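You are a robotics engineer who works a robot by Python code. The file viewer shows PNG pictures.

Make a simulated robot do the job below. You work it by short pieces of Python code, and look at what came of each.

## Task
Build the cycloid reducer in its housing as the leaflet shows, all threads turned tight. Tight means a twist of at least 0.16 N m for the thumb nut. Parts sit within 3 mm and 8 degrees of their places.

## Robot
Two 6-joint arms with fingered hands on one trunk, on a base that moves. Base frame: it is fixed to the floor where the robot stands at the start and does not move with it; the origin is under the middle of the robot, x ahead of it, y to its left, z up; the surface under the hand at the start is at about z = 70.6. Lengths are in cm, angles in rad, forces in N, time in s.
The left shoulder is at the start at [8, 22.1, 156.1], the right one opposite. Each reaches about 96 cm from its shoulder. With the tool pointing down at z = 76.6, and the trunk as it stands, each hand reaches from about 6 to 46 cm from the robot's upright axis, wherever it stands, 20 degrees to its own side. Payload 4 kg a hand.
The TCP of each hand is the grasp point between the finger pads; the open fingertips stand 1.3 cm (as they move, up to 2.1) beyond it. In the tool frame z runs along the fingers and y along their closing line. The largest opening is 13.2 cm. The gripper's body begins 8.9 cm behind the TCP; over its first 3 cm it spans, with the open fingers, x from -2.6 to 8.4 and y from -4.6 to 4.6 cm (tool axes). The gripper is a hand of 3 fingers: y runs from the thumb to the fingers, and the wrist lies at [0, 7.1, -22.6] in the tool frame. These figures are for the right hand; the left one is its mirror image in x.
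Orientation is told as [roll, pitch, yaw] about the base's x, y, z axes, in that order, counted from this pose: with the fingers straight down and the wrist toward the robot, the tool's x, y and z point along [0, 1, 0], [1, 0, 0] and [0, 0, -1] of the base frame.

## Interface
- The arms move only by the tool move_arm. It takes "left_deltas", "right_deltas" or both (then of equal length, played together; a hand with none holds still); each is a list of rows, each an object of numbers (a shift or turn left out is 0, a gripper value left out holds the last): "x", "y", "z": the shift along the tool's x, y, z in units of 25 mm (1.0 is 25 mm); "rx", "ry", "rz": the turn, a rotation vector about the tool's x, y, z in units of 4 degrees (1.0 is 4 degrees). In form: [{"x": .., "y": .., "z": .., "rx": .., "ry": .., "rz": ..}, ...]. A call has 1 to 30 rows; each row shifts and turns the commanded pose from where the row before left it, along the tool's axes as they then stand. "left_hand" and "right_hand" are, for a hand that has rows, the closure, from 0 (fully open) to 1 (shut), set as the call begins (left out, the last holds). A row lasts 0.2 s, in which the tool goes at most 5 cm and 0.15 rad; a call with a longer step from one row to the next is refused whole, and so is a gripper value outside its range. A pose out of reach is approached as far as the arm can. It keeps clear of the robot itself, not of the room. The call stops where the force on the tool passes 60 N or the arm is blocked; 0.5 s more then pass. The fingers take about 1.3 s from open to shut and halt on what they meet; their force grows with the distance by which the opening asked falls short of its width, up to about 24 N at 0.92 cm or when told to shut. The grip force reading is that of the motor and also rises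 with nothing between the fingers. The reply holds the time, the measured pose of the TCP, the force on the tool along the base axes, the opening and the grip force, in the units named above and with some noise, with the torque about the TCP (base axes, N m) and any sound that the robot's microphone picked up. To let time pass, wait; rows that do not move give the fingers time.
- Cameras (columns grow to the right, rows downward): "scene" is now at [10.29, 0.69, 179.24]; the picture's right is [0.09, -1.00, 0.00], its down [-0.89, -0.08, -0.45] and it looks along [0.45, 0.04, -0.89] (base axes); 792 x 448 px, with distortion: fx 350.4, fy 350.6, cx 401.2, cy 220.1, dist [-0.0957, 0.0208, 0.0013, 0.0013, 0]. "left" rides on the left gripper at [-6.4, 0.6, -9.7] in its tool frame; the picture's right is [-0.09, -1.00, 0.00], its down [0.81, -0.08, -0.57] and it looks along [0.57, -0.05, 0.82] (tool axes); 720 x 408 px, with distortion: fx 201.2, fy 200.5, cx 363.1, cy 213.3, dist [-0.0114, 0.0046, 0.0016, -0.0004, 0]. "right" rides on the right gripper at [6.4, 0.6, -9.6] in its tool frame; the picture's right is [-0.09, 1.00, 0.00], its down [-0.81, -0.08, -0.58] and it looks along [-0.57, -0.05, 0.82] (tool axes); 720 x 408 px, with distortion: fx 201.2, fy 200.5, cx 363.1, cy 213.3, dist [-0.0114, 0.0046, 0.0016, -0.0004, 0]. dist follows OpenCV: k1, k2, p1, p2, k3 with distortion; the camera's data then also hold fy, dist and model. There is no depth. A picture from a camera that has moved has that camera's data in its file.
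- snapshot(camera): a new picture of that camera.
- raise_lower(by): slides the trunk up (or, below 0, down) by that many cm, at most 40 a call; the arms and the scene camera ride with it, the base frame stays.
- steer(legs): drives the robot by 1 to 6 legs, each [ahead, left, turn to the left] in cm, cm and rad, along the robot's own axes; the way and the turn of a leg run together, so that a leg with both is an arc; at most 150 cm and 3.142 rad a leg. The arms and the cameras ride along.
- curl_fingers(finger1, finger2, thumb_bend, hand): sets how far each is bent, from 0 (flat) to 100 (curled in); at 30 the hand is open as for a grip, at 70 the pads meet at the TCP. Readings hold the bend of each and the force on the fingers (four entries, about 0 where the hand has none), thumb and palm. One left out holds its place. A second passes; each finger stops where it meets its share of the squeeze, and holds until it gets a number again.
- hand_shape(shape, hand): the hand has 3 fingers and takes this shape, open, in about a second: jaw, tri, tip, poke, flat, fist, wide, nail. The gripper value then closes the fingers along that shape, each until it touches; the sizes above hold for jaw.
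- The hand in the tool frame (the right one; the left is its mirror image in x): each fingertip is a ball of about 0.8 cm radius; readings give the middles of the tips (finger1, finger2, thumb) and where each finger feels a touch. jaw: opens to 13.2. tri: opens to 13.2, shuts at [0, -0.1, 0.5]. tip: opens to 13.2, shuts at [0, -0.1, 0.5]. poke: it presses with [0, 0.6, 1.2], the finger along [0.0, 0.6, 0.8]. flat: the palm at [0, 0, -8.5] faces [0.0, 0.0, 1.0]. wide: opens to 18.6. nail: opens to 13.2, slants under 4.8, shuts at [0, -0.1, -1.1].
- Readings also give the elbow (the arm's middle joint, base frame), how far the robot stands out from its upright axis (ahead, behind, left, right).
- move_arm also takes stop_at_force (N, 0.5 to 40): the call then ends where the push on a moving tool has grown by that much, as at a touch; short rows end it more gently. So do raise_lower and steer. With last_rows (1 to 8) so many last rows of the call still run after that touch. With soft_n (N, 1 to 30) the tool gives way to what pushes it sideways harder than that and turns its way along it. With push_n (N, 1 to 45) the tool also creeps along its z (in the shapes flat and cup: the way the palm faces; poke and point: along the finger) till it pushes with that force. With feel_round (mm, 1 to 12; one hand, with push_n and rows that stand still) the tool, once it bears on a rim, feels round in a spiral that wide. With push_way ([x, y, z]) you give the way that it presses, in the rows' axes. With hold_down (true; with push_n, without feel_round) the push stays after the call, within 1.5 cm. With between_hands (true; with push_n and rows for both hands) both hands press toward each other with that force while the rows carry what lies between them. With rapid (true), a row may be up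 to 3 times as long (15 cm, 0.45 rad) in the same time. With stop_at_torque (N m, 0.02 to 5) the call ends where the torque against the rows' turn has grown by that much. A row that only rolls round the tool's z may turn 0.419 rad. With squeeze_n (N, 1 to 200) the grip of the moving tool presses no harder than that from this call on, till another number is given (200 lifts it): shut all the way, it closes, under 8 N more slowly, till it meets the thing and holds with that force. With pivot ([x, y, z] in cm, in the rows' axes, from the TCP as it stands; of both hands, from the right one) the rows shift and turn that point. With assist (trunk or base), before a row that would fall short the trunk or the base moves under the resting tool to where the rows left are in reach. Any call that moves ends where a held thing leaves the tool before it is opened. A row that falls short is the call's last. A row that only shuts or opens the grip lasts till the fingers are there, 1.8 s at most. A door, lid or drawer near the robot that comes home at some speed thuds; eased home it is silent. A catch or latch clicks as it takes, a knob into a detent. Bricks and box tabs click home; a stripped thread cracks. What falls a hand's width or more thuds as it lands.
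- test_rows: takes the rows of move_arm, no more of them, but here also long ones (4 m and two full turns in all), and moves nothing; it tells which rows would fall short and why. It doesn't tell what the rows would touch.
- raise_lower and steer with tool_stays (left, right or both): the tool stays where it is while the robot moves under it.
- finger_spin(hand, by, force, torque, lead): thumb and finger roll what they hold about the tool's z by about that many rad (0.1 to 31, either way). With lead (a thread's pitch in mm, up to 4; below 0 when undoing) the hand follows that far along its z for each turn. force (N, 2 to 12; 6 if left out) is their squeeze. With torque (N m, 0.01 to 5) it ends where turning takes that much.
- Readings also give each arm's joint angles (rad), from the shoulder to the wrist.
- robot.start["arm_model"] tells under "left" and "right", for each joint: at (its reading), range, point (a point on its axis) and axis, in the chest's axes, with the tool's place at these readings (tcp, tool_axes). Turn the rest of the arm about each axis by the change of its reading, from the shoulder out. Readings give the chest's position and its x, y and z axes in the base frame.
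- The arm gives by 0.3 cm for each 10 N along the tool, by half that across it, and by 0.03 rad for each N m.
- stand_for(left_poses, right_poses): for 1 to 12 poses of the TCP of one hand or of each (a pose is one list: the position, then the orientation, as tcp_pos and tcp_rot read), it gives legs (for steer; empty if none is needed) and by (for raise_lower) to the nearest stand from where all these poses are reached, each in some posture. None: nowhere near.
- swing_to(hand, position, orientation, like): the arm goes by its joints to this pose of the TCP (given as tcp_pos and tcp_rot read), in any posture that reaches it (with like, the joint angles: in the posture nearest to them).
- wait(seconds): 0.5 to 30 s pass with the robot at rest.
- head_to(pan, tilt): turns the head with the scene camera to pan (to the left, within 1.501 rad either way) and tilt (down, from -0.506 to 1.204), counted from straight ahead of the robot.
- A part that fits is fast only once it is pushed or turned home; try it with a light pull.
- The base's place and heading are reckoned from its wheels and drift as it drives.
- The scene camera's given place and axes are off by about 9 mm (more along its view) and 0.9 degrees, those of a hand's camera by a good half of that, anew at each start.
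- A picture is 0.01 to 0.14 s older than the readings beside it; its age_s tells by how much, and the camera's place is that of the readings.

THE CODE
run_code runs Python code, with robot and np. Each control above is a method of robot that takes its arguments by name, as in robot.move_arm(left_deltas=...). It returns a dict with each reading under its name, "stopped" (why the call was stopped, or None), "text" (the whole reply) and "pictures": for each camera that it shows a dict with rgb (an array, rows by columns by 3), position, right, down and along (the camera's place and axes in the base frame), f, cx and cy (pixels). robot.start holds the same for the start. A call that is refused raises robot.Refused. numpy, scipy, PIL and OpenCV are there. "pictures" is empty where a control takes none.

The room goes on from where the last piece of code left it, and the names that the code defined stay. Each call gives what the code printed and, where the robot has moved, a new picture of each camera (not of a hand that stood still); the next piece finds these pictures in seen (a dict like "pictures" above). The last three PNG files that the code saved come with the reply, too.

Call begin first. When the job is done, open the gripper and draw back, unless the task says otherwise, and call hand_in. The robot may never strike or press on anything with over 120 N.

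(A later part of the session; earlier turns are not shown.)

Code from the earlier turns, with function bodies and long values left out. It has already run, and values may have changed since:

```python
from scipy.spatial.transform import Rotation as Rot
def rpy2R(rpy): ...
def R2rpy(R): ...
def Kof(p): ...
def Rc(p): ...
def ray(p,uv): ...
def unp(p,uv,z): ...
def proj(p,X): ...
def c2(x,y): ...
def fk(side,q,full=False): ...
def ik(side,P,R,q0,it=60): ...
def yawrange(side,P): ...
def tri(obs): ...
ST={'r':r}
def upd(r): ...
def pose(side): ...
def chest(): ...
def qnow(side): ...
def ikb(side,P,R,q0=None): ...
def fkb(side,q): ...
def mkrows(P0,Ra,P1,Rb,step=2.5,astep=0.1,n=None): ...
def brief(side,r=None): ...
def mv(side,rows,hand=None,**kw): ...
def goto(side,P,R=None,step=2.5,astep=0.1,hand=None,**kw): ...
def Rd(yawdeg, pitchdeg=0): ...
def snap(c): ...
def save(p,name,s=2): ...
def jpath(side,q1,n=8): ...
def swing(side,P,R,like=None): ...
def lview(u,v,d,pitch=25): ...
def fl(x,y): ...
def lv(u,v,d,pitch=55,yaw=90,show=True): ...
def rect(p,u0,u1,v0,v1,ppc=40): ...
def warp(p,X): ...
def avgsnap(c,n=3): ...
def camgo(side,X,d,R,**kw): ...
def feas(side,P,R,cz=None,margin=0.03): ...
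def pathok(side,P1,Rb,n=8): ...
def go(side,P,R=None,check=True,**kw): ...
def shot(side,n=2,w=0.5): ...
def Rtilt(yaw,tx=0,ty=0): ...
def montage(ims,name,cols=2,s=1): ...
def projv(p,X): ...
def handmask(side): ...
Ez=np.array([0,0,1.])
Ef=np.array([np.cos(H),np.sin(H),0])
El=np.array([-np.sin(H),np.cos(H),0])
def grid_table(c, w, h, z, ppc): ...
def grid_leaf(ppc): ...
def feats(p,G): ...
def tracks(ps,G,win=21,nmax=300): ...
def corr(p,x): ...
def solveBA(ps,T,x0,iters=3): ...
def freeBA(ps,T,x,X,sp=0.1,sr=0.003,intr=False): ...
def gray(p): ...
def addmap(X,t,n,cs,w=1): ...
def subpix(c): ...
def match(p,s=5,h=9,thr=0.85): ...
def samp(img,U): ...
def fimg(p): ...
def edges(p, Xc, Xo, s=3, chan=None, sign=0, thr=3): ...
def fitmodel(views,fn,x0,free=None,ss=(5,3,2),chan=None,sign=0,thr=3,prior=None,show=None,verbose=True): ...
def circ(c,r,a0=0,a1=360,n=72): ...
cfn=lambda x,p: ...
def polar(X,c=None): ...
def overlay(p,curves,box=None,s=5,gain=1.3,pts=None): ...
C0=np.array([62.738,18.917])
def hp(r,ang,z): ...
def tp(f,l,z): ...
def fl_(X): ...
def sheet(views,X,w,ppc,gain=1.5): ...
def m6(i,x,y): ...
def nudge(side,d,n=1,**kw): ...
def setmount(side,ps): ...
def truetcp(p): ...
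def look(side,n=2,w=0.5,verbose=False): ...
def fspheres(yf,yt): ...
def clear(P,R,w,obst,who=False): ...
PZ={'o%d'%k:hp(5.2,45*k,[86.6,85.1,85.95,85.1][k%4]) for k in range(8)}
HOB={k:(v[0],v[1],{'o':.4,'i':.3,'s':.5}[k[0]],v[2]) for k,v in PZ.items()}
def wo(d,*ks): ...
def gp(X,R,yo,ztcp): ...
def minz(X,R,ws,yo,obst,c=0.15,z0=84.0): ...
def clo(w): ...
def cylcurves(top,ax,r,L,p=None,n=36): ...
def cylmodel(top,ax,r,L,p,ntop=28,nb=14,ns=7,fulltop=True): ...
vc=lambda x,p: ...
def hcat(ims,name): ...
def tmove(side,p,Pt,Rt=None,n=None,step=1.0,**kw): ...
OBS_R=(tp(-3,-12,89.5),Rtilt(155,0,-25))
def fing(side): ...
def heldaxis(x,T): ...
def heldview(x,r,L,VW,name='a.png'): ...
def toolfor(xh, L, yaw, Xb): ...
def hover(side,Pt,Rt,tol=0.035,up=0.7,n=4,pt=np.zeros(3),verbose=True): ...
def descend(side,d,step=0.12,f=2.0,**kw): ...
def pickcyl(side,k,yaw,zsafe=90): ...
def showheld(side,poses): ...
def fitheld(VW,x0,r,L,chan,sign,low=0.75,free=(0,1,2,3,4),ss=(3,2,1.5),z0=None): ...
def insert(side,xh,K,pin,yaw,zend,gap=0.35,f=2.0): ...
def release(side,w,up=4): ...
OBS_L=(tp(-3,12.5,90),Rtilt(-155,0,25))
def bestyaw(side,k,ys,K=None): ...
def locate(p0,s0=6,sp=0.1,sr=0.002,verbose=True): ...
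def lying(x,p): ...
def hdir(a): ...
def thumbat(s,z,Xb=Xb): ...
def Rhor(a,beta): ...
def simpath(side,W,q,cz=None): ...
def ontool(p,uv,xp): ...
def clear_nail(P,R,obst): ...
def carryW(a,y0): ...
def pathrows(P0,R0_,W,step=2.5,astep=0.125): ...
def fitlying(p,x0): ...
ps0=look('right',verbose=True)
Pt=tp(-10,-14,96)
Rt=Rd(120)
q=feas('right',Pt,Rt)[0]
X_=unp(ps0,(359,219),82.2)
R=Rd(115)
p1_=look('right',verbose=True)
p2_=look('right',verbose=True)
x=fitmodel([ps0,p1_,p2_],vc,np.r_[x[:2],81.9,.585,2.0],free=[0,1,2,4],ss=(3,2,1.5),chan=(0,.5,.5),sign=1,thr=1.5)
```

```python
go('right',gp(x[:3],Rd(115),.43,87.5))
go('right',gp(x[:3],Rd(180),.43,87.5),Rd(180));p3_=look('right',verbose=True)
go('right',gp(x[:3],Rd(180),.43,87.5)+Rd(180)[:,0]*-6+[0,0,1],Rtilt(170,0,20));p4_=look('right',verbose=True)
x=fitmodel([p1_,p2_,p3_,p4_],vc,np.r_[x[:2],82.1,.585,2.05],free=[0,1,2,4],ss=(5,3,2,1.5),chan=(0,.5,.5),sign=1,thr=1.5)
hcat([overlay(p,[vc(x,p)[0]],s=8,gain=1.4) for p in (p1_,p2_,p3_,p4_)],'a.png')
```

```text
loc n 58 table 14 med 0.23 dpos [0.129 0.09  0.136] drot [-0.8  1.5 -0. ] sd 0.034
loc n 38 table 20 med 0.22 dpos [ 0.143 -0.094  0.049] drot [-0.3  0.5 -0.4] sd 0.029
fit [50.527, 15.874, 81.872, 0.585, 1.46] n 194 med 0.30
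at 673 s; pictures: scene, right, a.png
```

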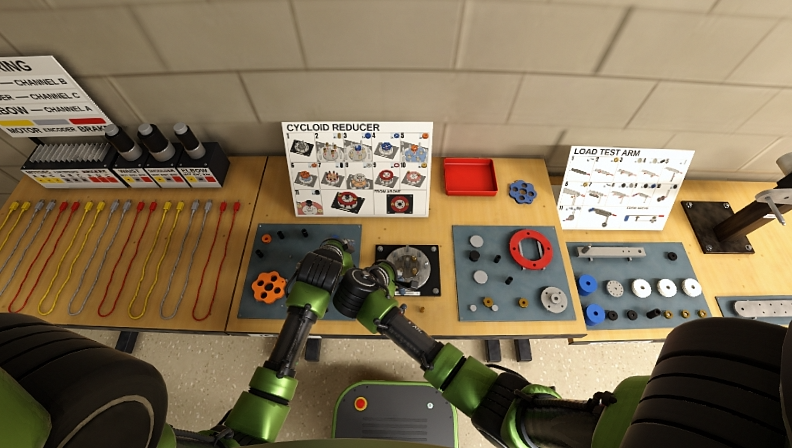

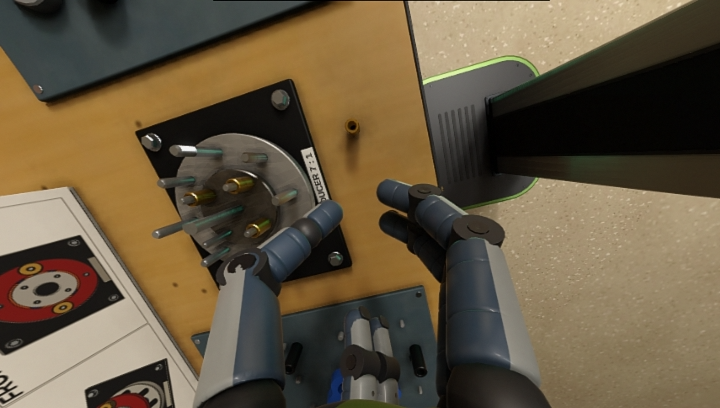

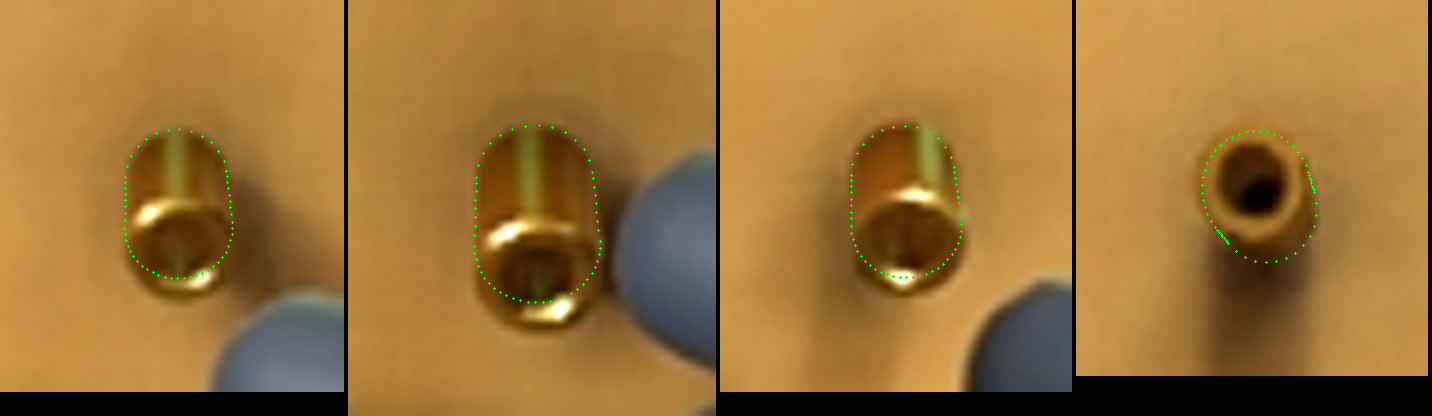

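```python
x=fitmodel([p1_,p2_,p3_,p4_],vc,np.r_[50.55,15.85,82.35,.585,2.0],free=[0,1,2,4],ss=(1.5,1.5,1),chan=(0,.5,.5),sign=1,thr=1.5)
ims=[overlay(p,[vc(x,p)[0]],s=7,gain=1.4) for p in (p2_,p3_,p4_)]
R=Rd(115);zg=x[2]-0.08
go('right',gp(x[:3],R,.45,88),R);go('right',gp(x[:3],R,.45,zg+2.2),R)
p=look('right',verbose=True);r=tmove('right',p,gp(x[:3],R,.45,zg),R,stop_at_force=3);brief('right')
p=look('right',verbose=True)
x2=fitmodel([p],vc,x,free=[0,1],ss=(1.5,1.5),chan=(0,.5,.5),sign=1,thr=1.5);print(p['true'][1].T@(x2[:3]-p['true'][0]))
hcat(ims+[overlay(p,[vc(x2,p)[0]],s=7,gain=1.4)],'a.png')
```

```text
fit [50.531, 15.877, 82.416, 0.585, 2.014] n 212 med 0.20
loc n 23 table 7 med 0.12 dpos [0.092 0.136 0.078] drot [ 1.7  3.6 -2.2] sd 0.031
right t 678.9 pos [50.65, 15.63, 82.26] rot [-0.001, 0.004, 1.907] F [-0.1, 0.0, -0.6] T [0.01, 0.03, 0.01] w 2.18 g 0.0 stop None
loc n 17 table 12 med 0.43 dpos [0.073 0.029 0.012] drot [-0.3  1.5  0.3] sd 0.042
fit [50.592, 15.84, 82.416, 0.585, 2.014] n 50 med 0.46
[ 0.028  0.301 -0.002]
at 679 s; pictures: scene, right, a.png
```

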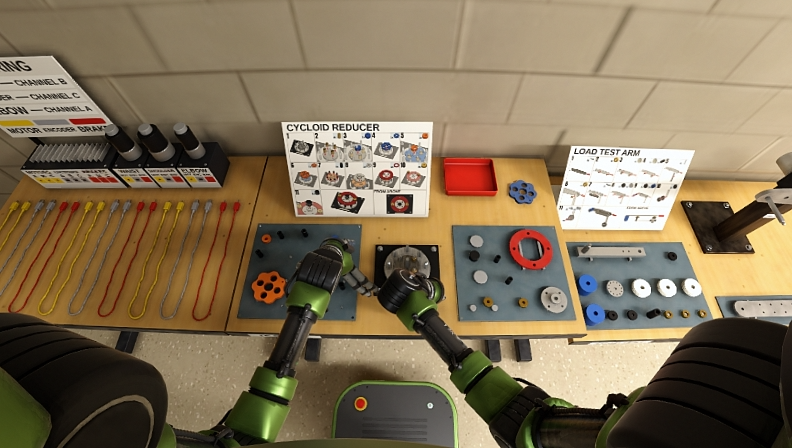

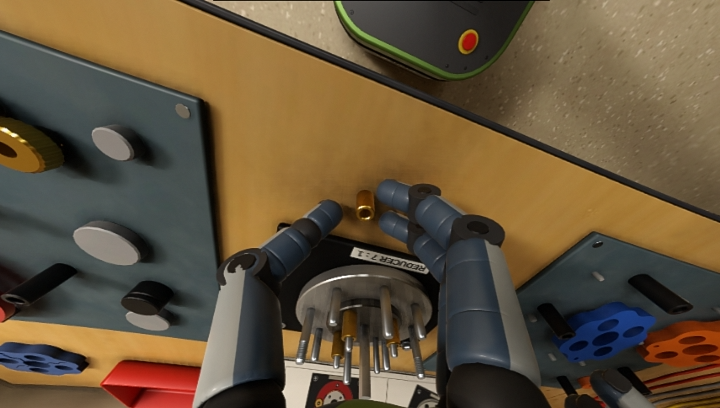

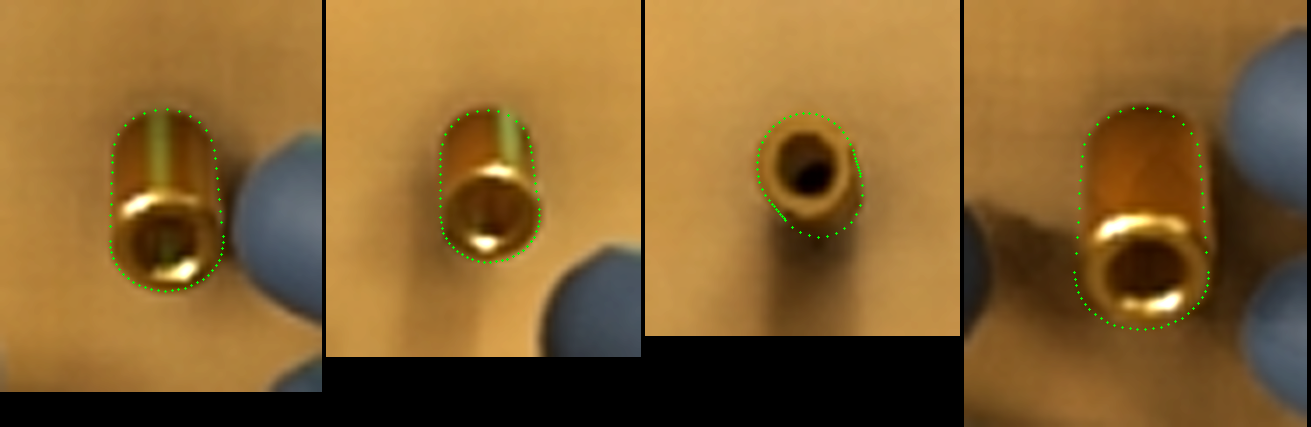

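```python
def curl(side,a,b,c,wait=1.0):
    upd(robot.curl_fingers(finger1=a,finger2=b,thumb_bend=c,hand=side));upd(robot.wait(seconds=wait));print(ST['r'][side+'_bend'],end='');fing(side)
mv('right',[{}],squeeze_n=9)
curl('right',66,66,66)
curl('right',68,68,68)
curl('right',69,69,69.5)
nudge('right',[0,0,0.5],n=2);upd(robot.wait(seconds=2));fing('right');ims=[snap('right')['rgb'][170:250,320:410]]
for i in range(3):
    nudge('right',El*1.5,n=1);nudge('right',-El*1.5,n=1);upd(robot.wait(seconds=4));fing('right');ims.append(snap('right')['rgb'][170:250,320:410])
montage(ims,'a.png',4,4)
```

```text
[66.0, 66.0, 66.0]  w 1.73 g 0.1 tips [[1.29, 1.5, 0.54], [-1.24, 1.52, 0.59], [0.05, -1.63, 0.36]] ff [0.0, 0.0, 0.0, 0.1, 0.1, 0.1] touch None
[68.0, 68.0, 68.0]  w 1.2 g 0.0 tips [[1.1, 1.3, 0.49], [-1.18, 1.05, 0.55], [-0.01, -1.32, 0.45]] ff [0.1, 0.1, 0.0, 0.1, 0.1, 0.1] touch None
[70.0, 70.0, 68.0]  w 0.82 g 1.2 tips [[1.18, 0.79, 0.54], [-1.23, 0.98, 0.37], [-0.04, -1.16, 0.32]] ff [0.9, 0.6, 0.1, 0.1, 0.9, 0.0] touch [[0.47, 0.51, 0.51], [-0.55, 0.62, 0.46], [0.03, -0.32, 0.39]]
  w 0.82 g 1.2 tips [[1.18, 0.79, 0.54], [-1.23, 0.98, 0.37], [-0.04, -1.16, 0.32]] ff [0.9, 0.5, 0.0, 0.0, 0.9, 0.0] touch [[0.47, 0.61, 0.42], [-0.51, 0.63, 0.53], [0.07, -0.31, 0.37]]
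  w 0.82 g 1.3 tips [[1.18, 0.79, 0.54], [-1.23, 0.98, 0.37], [-0.04, -1.16, 0.32]] ff [0.9, 0.5, 0.0, 0.0, 1.0, 0.0] touch [[0.54, 0.59, 0.44], [-0.5, 0.66, 0.46], [0.07, -0.26, 0.43]]
  w 0.82 g 0.8 tips [[1.18, 0.79, 0.54], [-1.23, 0.98, 0.37], [-0.04, -1.16, 0.32]] ff [1.0, 0.5, 0.0, 0.0, 0.9, 0.0] touch [[0.45, 0.52, 0.5], [-0.45, 0.61, 0.5], [0.07, -0.28, 0.4]]
  w 0.82 g 1.2 tips [[1.18, 0.79, 0.54], [-1.23, 0.98, 0.37], [-0.04, -1.16, 0.32]] ff [1.0, 0.5, 0.0, 0.1, 0.8, 0.0] touch [[0.53, 0.4, 0.55], [-0.47, 0.58, 0.47], [0.05, -0.32, 0.33]]
at 705 s; pictures: scene, right, a.png
```

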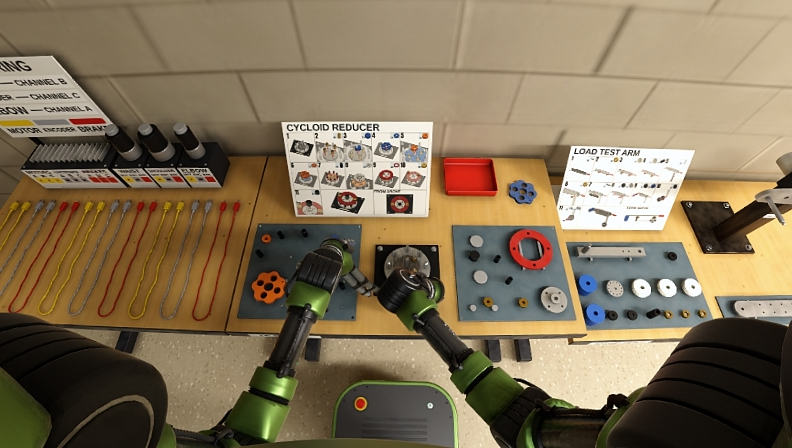

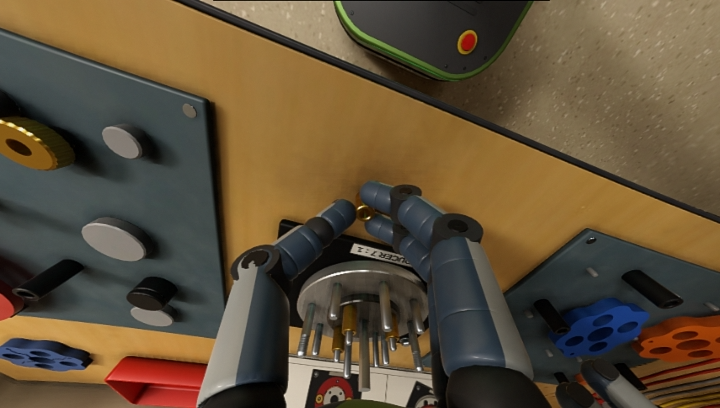

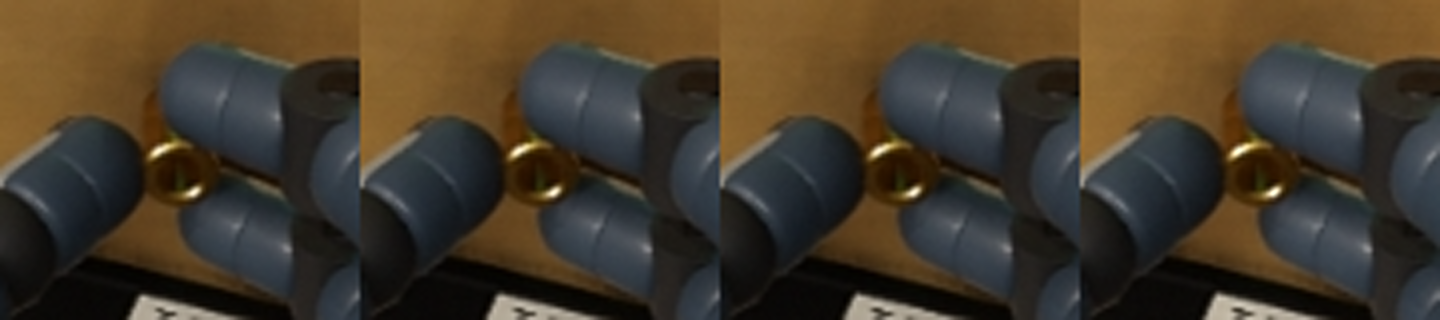

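```python
go('right',pose('right')[0]+[0,0,9],step=1.2)
VW=showheld('right',[(tp(0,2.5,94),Rd(112)),(tp(0,4.0,94),Rd(188))]);fing('right')
xh=fitheld(VW,[0,.35,0,.0,0],.58,2.05,(1,0,-1),-1)
heldview(xh,.58,2.05,VW)
```

```text
STOPPED stopped in row 5 (right hand): the held thing left the tool; the commanded pose is now the measured one
  w 0.9 g 0.0 tips [[1.16, 1.02, 0.47], [-1.16, 1.04, 0.49], [0.01, -1.08, 0.4]] ff [0.0, 0.0, 0.0, 0.0, 0.0, 0.1] touch None
fit [0.155, 0.633, 0.047, 0.004, 0.429] n 14 med 0.49
at 717 s; pictures: scene, right, a.png
```

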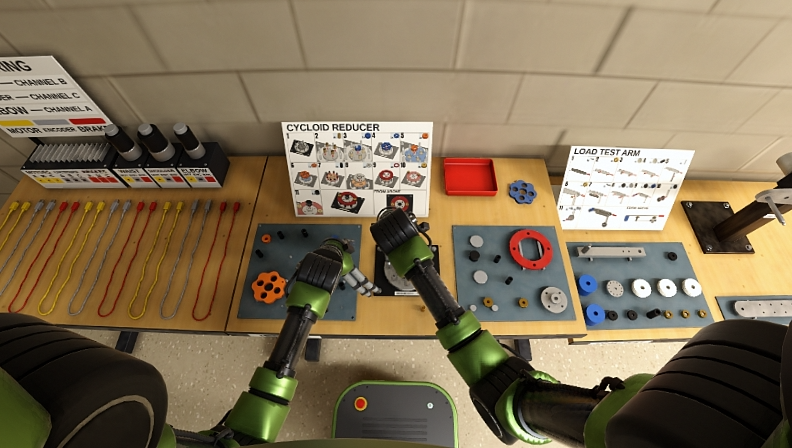

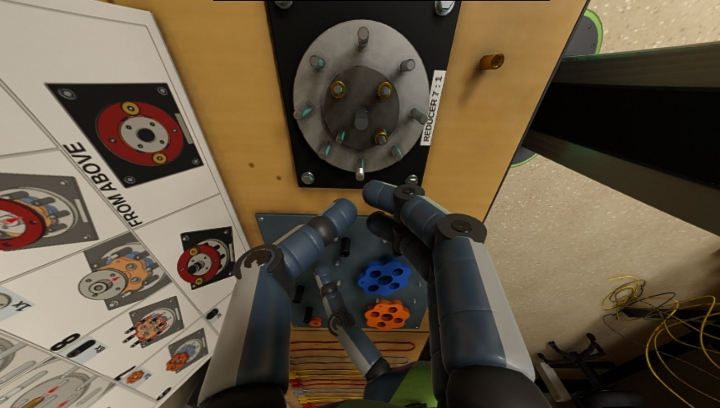

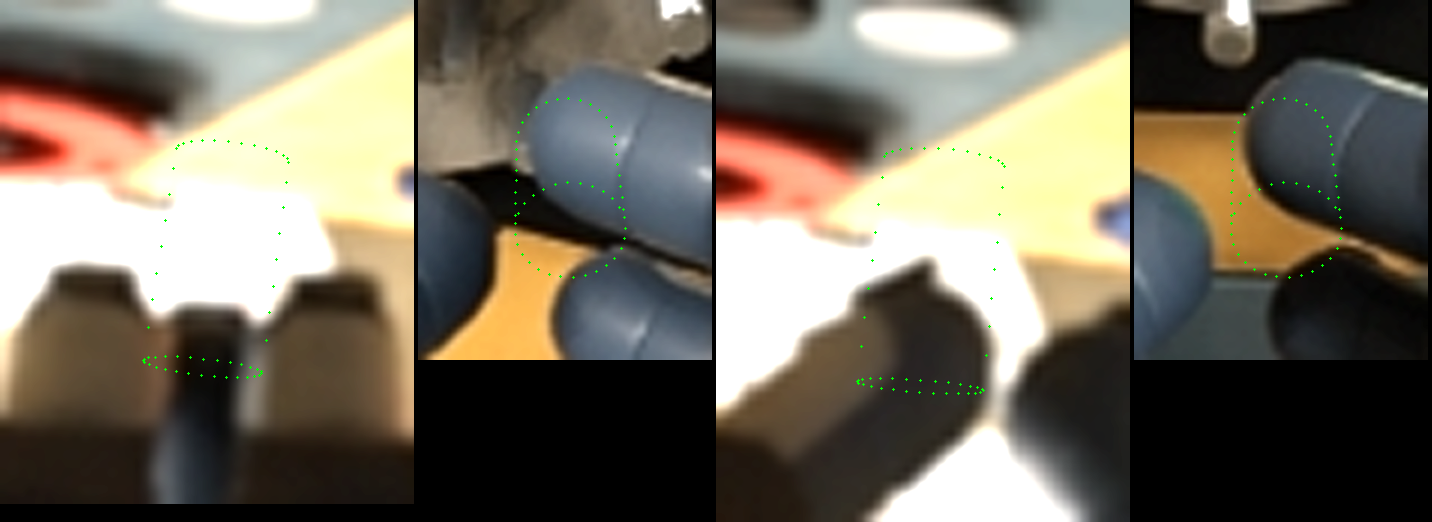

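```python
def go(side,P,R=None,check=True,**kw):
    R=pose(side)[1] if R is None else R
    if check:
        ok,q=pathok(side,P,R)
        if not ok: raise RuntimeError('path not ok %s %s'%(P,q))
    r=goto(side,P,R,**kw)
    if r['stopped']: raise RuntimeError('stopped: '+r['stopped'])
    P1,R1=pose(side);e=np.linalg.norm(P1-np.array(P));a=Rot.from_matrix(R1.T@R).magnitude()
    if (e>0.55 or a>0.03): print('SHORT',round(e,2),round(a,3))
    return r
pA=VW[3][0];X_=unp(pA,(497,61),82.42);print(fl_(X_))
upd(robot.hand_shape(shape='tip',hand='right'))
R=Rd(115)
go('right',gp(X_,Rd(175),.45,91),Rd(175),hand=clo(2.2));go('right',gp(X_,Rd(175),.45,87));p3_=look('right',verbose=True)
go('right',gp(X_,R,.45,87),R);go('right',gp(X_,R,.45,84.8),R);p2_=look('right',verbose=True)
x=fitmodel([p2_,p3_],vc,np.r_[X_[:2],82.42,.585,2.01],free=[0,1],ss=(3,2,1.5,1),chan=(0,.5,.5),sign=1,thr=1.5)
hcat([overlay(p,[vc(x,p)[0]],s=7,gain=1.4) for p in (pA,p2_,p3_)],'a.png')
```

```text
[-11.58   -4.456]
loc n 58 table 12 med 0.20 dpos [ 0.066 -0.048  0.073] drot [-1.1  0.9 -0. ] sd 0.034
loc n 21 table 5 med 0.10 dpos [0.131 0.038 0.024] drot [1.1 1.6 0.3] sd 0.028
fit [50.797, 15.592, 82.42, 0.585, 2.01] n 106 med 0.23
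at 726 s; pictures: scene, right, a.png
```

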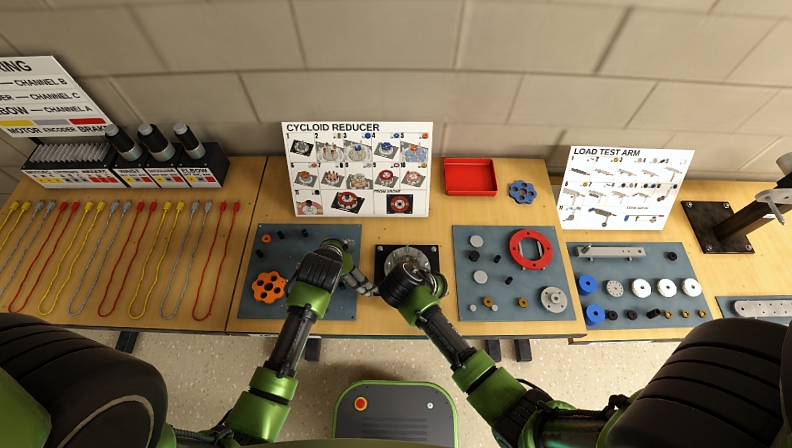

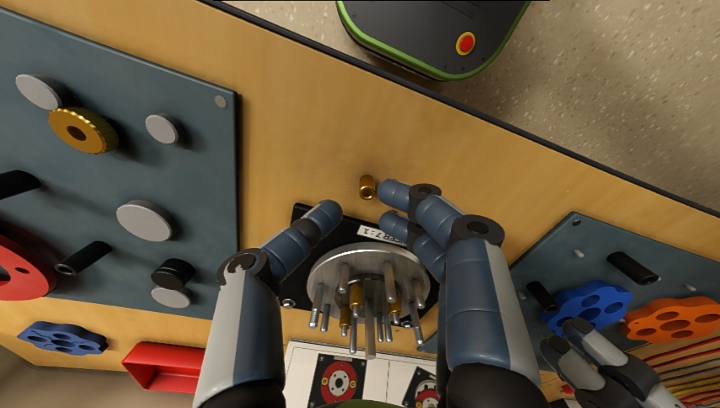

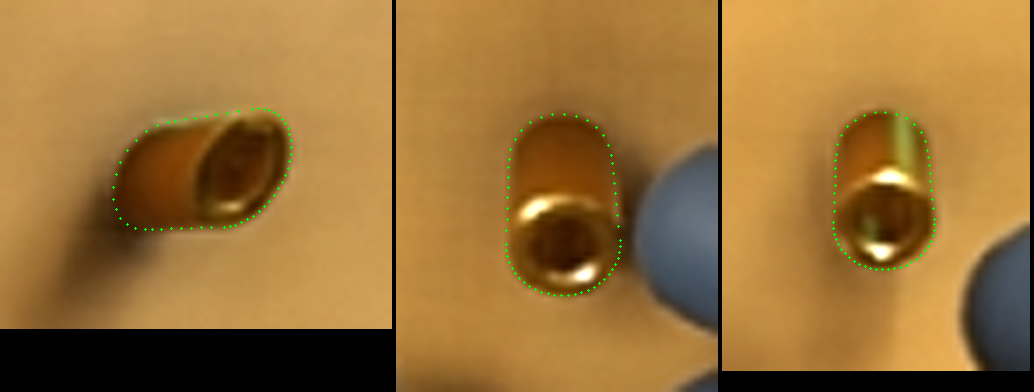

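```python
zg=82.25
r=tmove('right',p2_,gp(x[:3],R,.42,zg),R,stop_at_force=3);brief('right')
for i in range(3):
    p=look('right')
    x2=fitmodel([p],vc,x,free=[0,1],ss=(2,1.5),chan=(0,.5,.5),sign=1,thr=1.5);t=p['true'][1].T@(x2[:3]-p['true'][0]);print(t)
    if np.hypot(t[0],t[1]-.42)<0.08 or i==2: break
    Pt=gp(x2[:3],R,.42,zg);Pu=Pt+.6*Ez;mv('right',mkrows(*p['true'],Pu,R,n=2)+[{}]+mkrows(Pu,R,Pt,R,n=2))
ims=[p['rgb'][170:250,320:410]]
curl('right',67.5,67.5,67.5)
curl('right',70,70,70.5)
nudge('right',[0,0,0.4],n=2);upd(robot.wait(seconds=1));fing('right');ims.append(snap('right')['rgb'][170:250,320:410])
for i in range(2):
    nudge('right',[0,0,1.2],n=1);nudge('right',Ef*0.8+[0,0,-1.2],n=1);nudge('right',-Ef*0.8,n=1);upd(robot.wait(seconds=4));fing('right');ims.append(snap('right')['rgb'][170:250,320:410])
montage(ims,'a.png',4,4)
```

```text
right t 727.0 pos [50.92, 15.22, 82.22] rot [0.002, 0.002, 1.909] F [-0.4, 0.5, -0.1] T [-0.03, -0.04, 0.05] w 2.16 g 0.1 stop None
fit [50.825, 15.581, 82.42, 0.585, 2.01] n 50 med 0.56
[ 0.018  0.417 -0.144]
[67.0, 67.0, 67.0]  w 1.46 g 0.1 tips [[1.14, 1.34, 0.66], [-1.19, 1.32, 0.47], [-0.06, -1.38, 0.4]] ff [0.0, 0.0, 0.1, 0.0, 0.0, 0.0] touch None
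[70.0, 69.0, 70.0]  w 0.53 g 4.4 tips [[1.19, 0.78, 0.57], [-1.19, 0.91, 0.64], [-0.03, -0.88, 0.45]] ff [2.2, 3.0, 0.1, 0.0, 3.9, 0.1] touch [[0.64, 0.51, 0.41], [-0.59, 0.55, 0.68], [0.01, -0.05, 0.47]]
  w 0.53 g 4.6 tips [[1.19, 0.78, 0.57], [-1.19, 0.91, 0.64], [-0.03, -0.88, 0.45]] ff [2.2, 3.0, 0.0, 0.0, 4.0, 0.0] touch [[0.65, 0.62, 0.43], [-0.63, 0.6, 0.61], [-0.01, -0.13, 0.54]]
  w 0.53 g 3.6 tips [[1.19, 0.78, 0.57], [-1.19, 0.91, 0.64], [0.0, -0.82, 0.41]] ff [2.2, 3.0, 0.0, 0.0, 3.9, 0.0] touch [[0.6, 0.59, 0.53], [-0.65, 0.58, 0.57], [-0.04, -0.08, 0.51]]
  w 0.53 g 4.4 tips [[1.19, 0.78, 0.57], [-1.19, 0.91, 0.64], [0.0, -0.82, 0.41]] ff [2.3, 3.0, 0.0, 0.0, 3.9, 0.1] touch [[0.66, 0.64, 0.51], [-0.58, 0.62, 0.57], [0.02, -0.08, 0.49]]
at 746 s; pictures: scene, right, a.png
```

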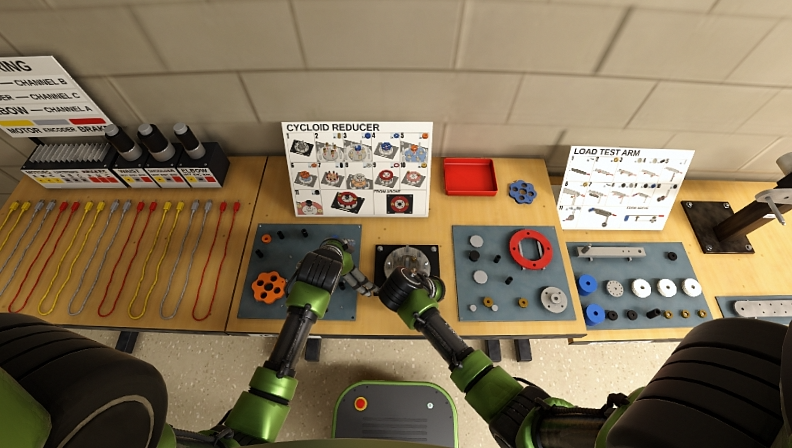

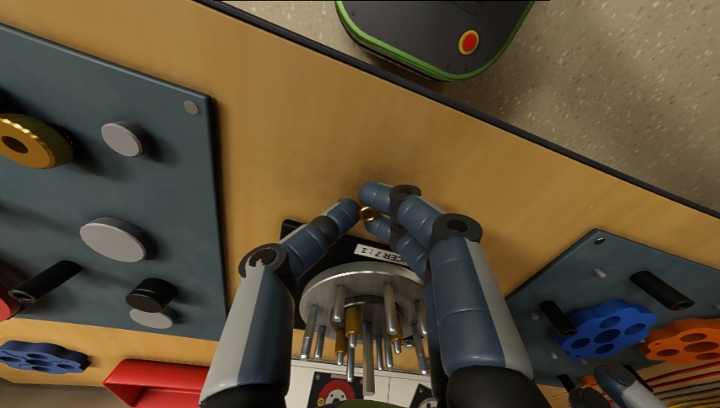

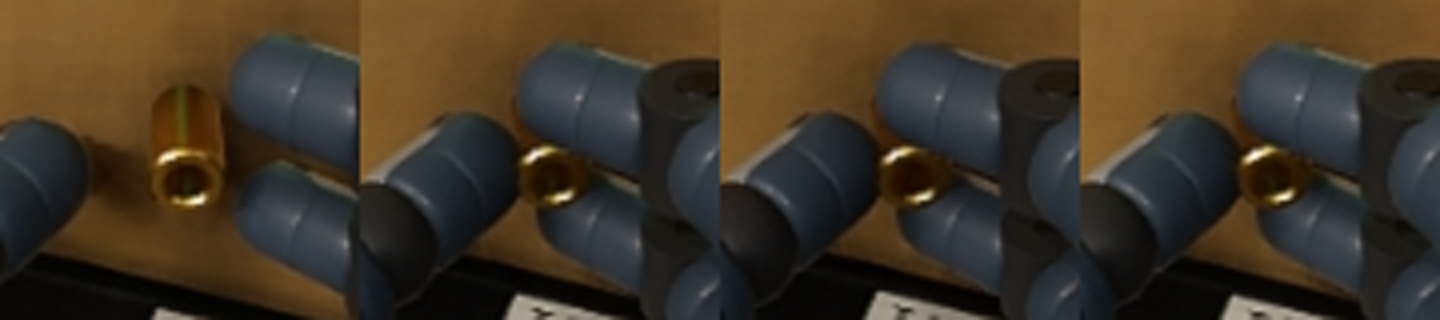

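```python
go('right',pose('right')[0]+[0,0,2]+Ef*2,step=0.6);fing('right')
go('right',pose('right')[0]+[0,0,6],step=0.6);fing('right')
VW=showheld('right',[(tp(0,3.5,92),Rd(112)),(tp(0,4.0,92),Rd(188))]);fing('right')
xh=fitheld(VW,[0,.52,0,.0,-.14],.58,2.05,(1,0,-1),-1)
heldview(xh,.58,2.05,VW)
```

```text
w 0.53 g 4.6 tips [[1.19, 0.78, 0.57], [-1.19, 0.91, 0.64], [0.0, -0.82, 0.41]] ff [2.3, 3.0, 0.1, 0.0, 3.8, 0.0] touch [[0.63, 0.62, 0.46], [-0.69, 0.59, 0.54], [0.03, -0.1, 0.39]]
  w 0.5 g 4.4 tips [[1.19, 0.78, 0.57], [-1.19, 0.91, 0.64], [0.0, -0.82, 0.41]] ff [2.3, 3.1, 0.0, 0.0, 3.6, 0.1] touch [[0.61, 0.57, 0.44], [-0.6, 0.61, 0.62], [0.05, -0.15, 0.5]]
  w 0.49 g 4.5 tips [[1.19, 0.78, 0.57], [-1.19, 0.91, 0.64], [0.0, -0.82, 0.41]] ff [2.6, 3.4, 0.1, 0.1, 3.6, 0.1] touch [[0.6, 0.6, 0.46], [-0.55, 0.61, 0.61], [-0.01, -0.18, 0.41]]
fit [0.016, 0.436, -0.079, 0.026, -0.099] n 44 med 0.13
at 760 s; pictures: scene, right, a.png
```

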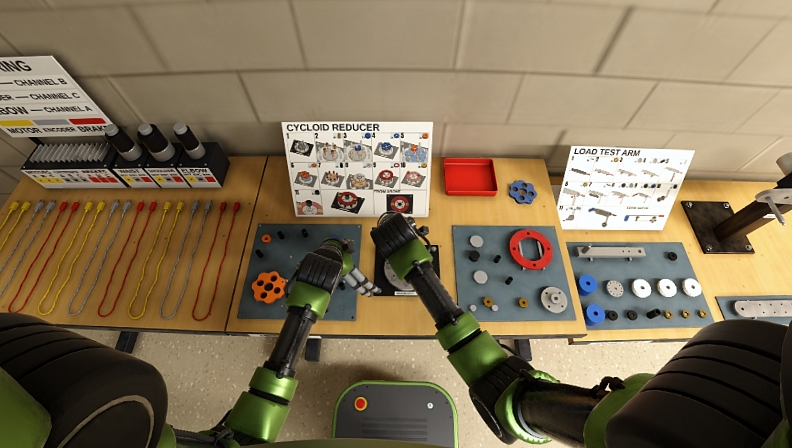

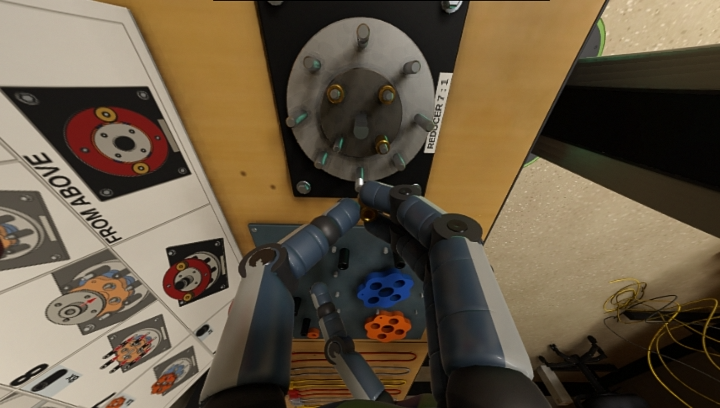

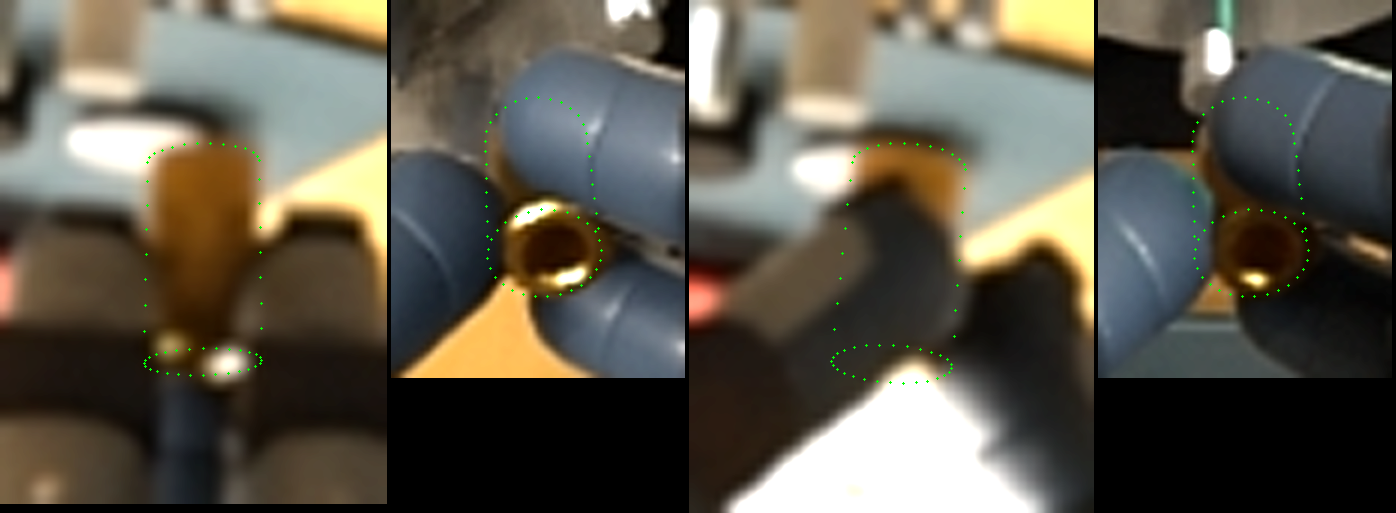

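```python
xh=np.array([0.07,0.49,-0.054,0.045,-0.1])
Pt,Rt=toolfor(xh,2.05,120,PZ['i1']+[0,0,.35]);print([clear(np.r_[Pt[:2],z],Rt,1.1,wo(HOB,'i1'),True) for z in (86.6,86.3,86.1)])
go('right',np.r_[Pt[:2],91],Rt,astep=0.06,step=1.2);go('right',Pt+[0,0,1.0],Rt,step=1)
p=hover('right',Pt,Rt,tol=0.05);po=look('left',3,verbose=True);fing('right')
hcat([overlay(q,[cylmodel(*heldaxis(xh,p['true']),.58,2.05,q)[0],circ(PZ['i1'],.25,n=12)[0]],s=10,gain=1.3) for q in (po,p)],'a.png')
```

```text
[(0.54, 'o3'), (0.3, 'o3'), (0.16, 'o3')]
 hover err [-0.017  0.067 -0.011] [ 3.9 -0.8  1. ] n 79
 hover err [-0.003  0.039  0.034] [ 3.9 -0.9  0.9] n 79
loc n 75 table 18 med 0.26 dpos [ 0.035 -0.269  0.003] drot [-2.   0.4  0.8] sd 0.032
  w 0.48 g 5.1 tips [[1.19, 0.78, 0.57], [-1.19, 0.91, 0.64], [0.0, -0.82, 0.41]] ff [2.7, 3.5, 0.1, 0.0, 3.5, 0.0] touch [[0.57, 0.62, 0.5], [-0.53, 0.61, 0.57], [0.0, -0.12, 0.39]]
at 770 s; pictures: scene, right, a.png
```

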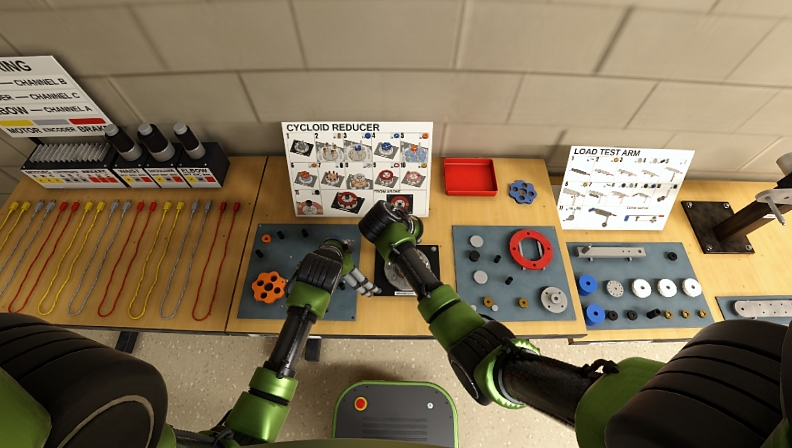

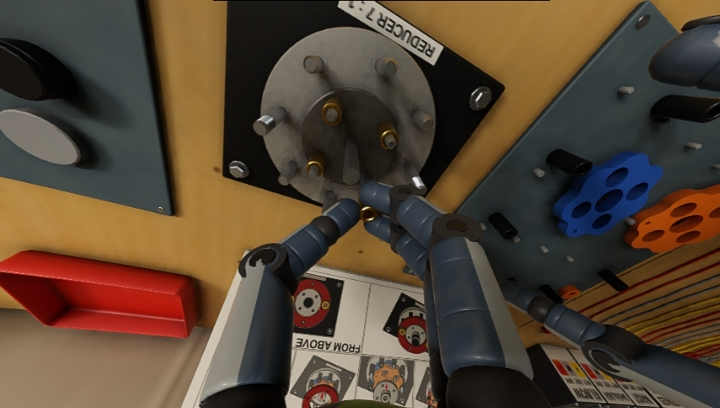

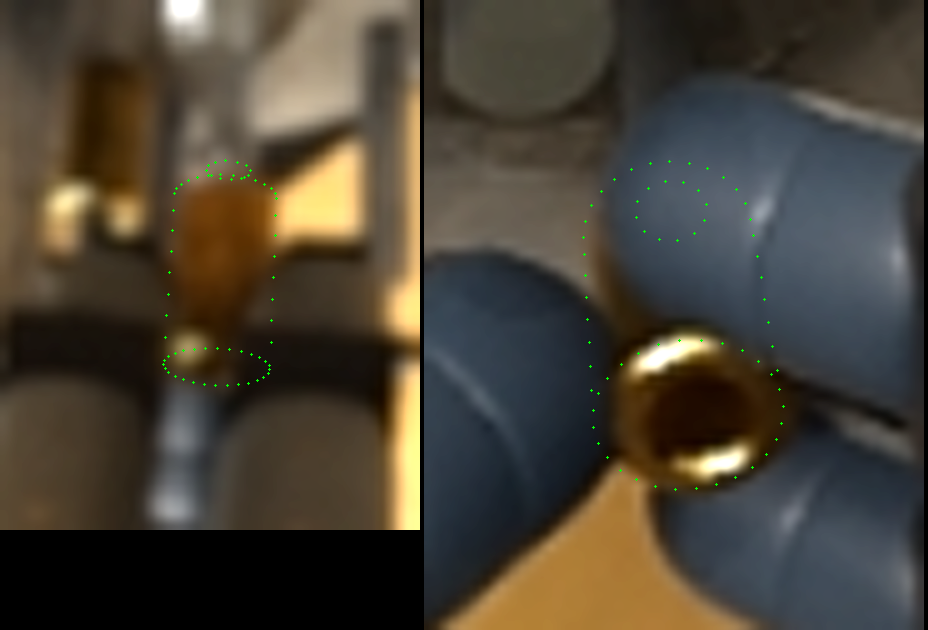

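```python
z=p['true'][0][2]
r=descend('right',1.1,f=2);fing('right')
if not r['stopped']: r=descend('right',z-1.1-86.2,step=.15,f=2);fing('right')
p=look('right');po=look('left',3);print(p['true'][0]-Pt)
hcat([overlay(q,[cylmodel(*heldaxis(xh,p['true']),.58,2.05,q)[0],circ(PZ['i1'],.25,n=12)[0]],s=10,gain=1.3) for q in (po,p)],'a.png')
```

```text
right t 773.1 pos [64.84, 20.19, 87.17] rot [-0.053, -0.041, 1.994] F [-0.1, 0.0, 0.1] T [-0.01, -0.05, 0.01] w 0.48 g 4.7 stop None
  w 0.48 g 4.7 tips [[1.19, 0.78, 0.57], [-1.16, 0.79, 0.57], [0.0, -0.82, 0.41]] ff [2.5, 4.0, 0.0, 0.0, 3.7, 0.0] touch [[0.62, 0.5, 0.53], [-0.59, 0.65, 0.58], [-0.03, -0.14, 0.48]]
right t 775.0 pos [65.0, 20.27, 86.17] rot [-0.053, -0.039, 1.997] F [-0.1, 0.8, 0.1] T [-0.02, 0.0, -0.01] w 0.64 g 2.8 stop None
  w 0.64 g 2.8 tips [[1.19, 0.78, 0.57], [-1.19, 0.86, 0.54], [-0.07, -1.06, 0.36]] ff [1.8, 2.3, 0.0, 0.1, 1.0, 0.0] touch [[0.56, 0.63, 0.51], [-0.54, 0.62, 0.5], [-0.05, -0.18, 0.43]]
[-0.07  -0.063 -1.947]
at 776 s; pictures: scene, right, a.png
```

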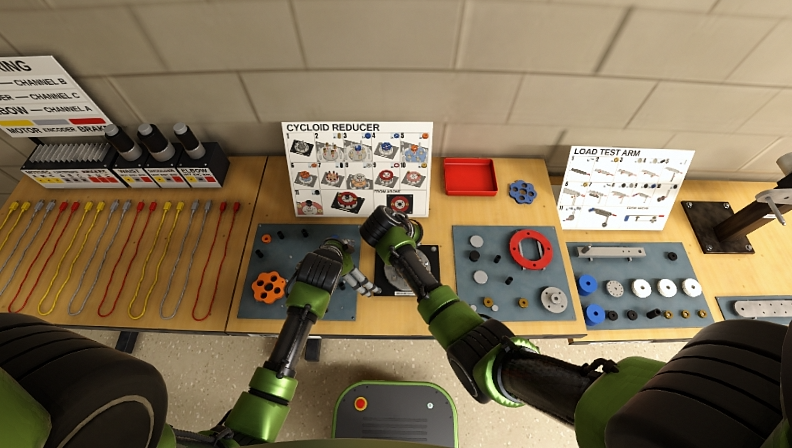

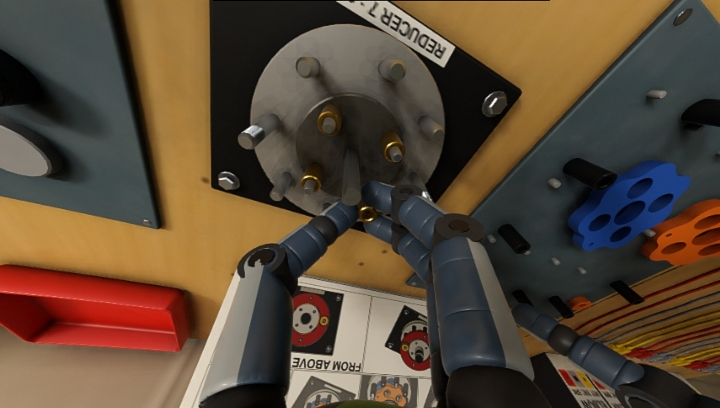

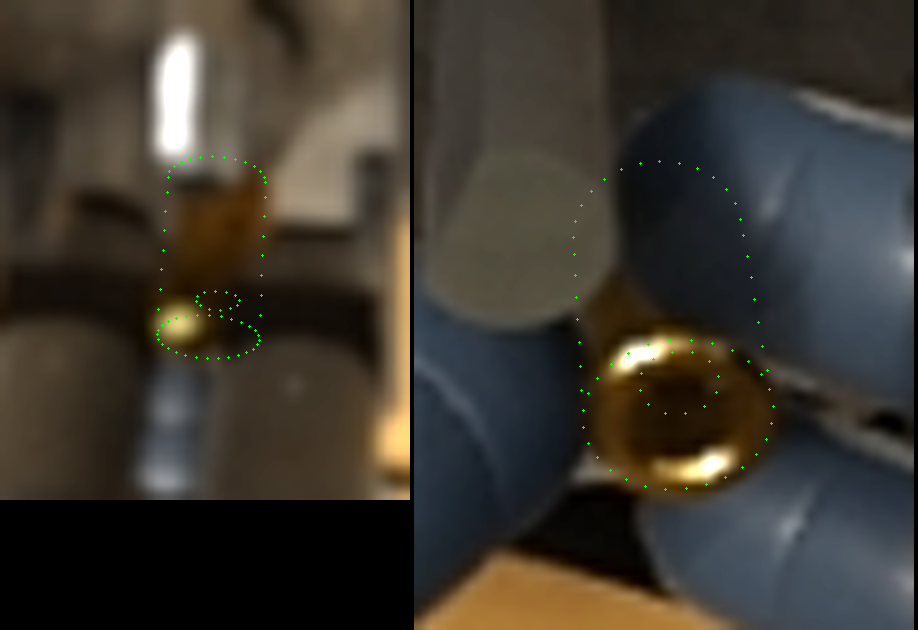

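```python
curl('right',66.5,66.5,66.5,0.5)
nudge('right',[0,0,4.5],n=7,stop_at_force=3);brief('right')
upd(robot.hand_shape(shape='tip',hand='right'));mv('right',[{}],hand=0.0,squeeze_n=200)
go('right',tp(1,-1,92),Rd(130));pa=look('right',3)
go('right',tp(-3,-10,92),Rtilt(150,0,-15));go('right',*OBS_R);pb_=look('right',3);pc_=look('left',3)
cur=lambda p:[circ(np.r_[PZ['i%d'%k][:2],85.05],.58,n=16)[0] for k in range(4)]
hcat([overlay(p,cur(p),s=6,gain=1.5) for p in (pa,pb_,pc_)],'a.png')
for k in range(4): print(polar(fitmodel([pa,pb_,pc_],vc,np.r_[PZ['i%d'%k][:2],85.05,.58,2.0],free=[0,1,2],ss=(2,1.5),chan=(1,0,-1),sign=-1,thr=4),np.r_[C0,0]))
```

```text
[67.0, 66.0, 66.0]  w 1.71 g 0.0 tips [[1.19, 1.37, 0.54], [-1.24, 1.44, 0.51], [0.0, -1.6, 0.37]] ff [0.0, 0.1, 0.1, 0.0, 0.0, 0.0] touch None
right t 779.7 pos [64.93, 20.2, 90.63] rot [-0.052, -0.042, 1.997] F [0.2, -0.2, -0.4] T [0.02, 0.0, -0.01] w 1.71 g 0.1 stop None
fit [64.494, 16.899, 85.233, 0.58, 2.0] n 117 med 0.25
(2.675, 46.64)
fit [64.816, 20.659, 85.202, 0.58, 2.0] n 114 med 0.26
(2.711, 135.59)
fit [61.023, 21.012, 85.2, 0.58, 2.0] n 122 med 0.24
(2.707, -135.09)
fit [60.759, 17.195, 85.118, 0.58, 2.0] n 117 med 0.34
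(2.623, -43.36)
at 786 s; pictures: scene, right, a.png
```

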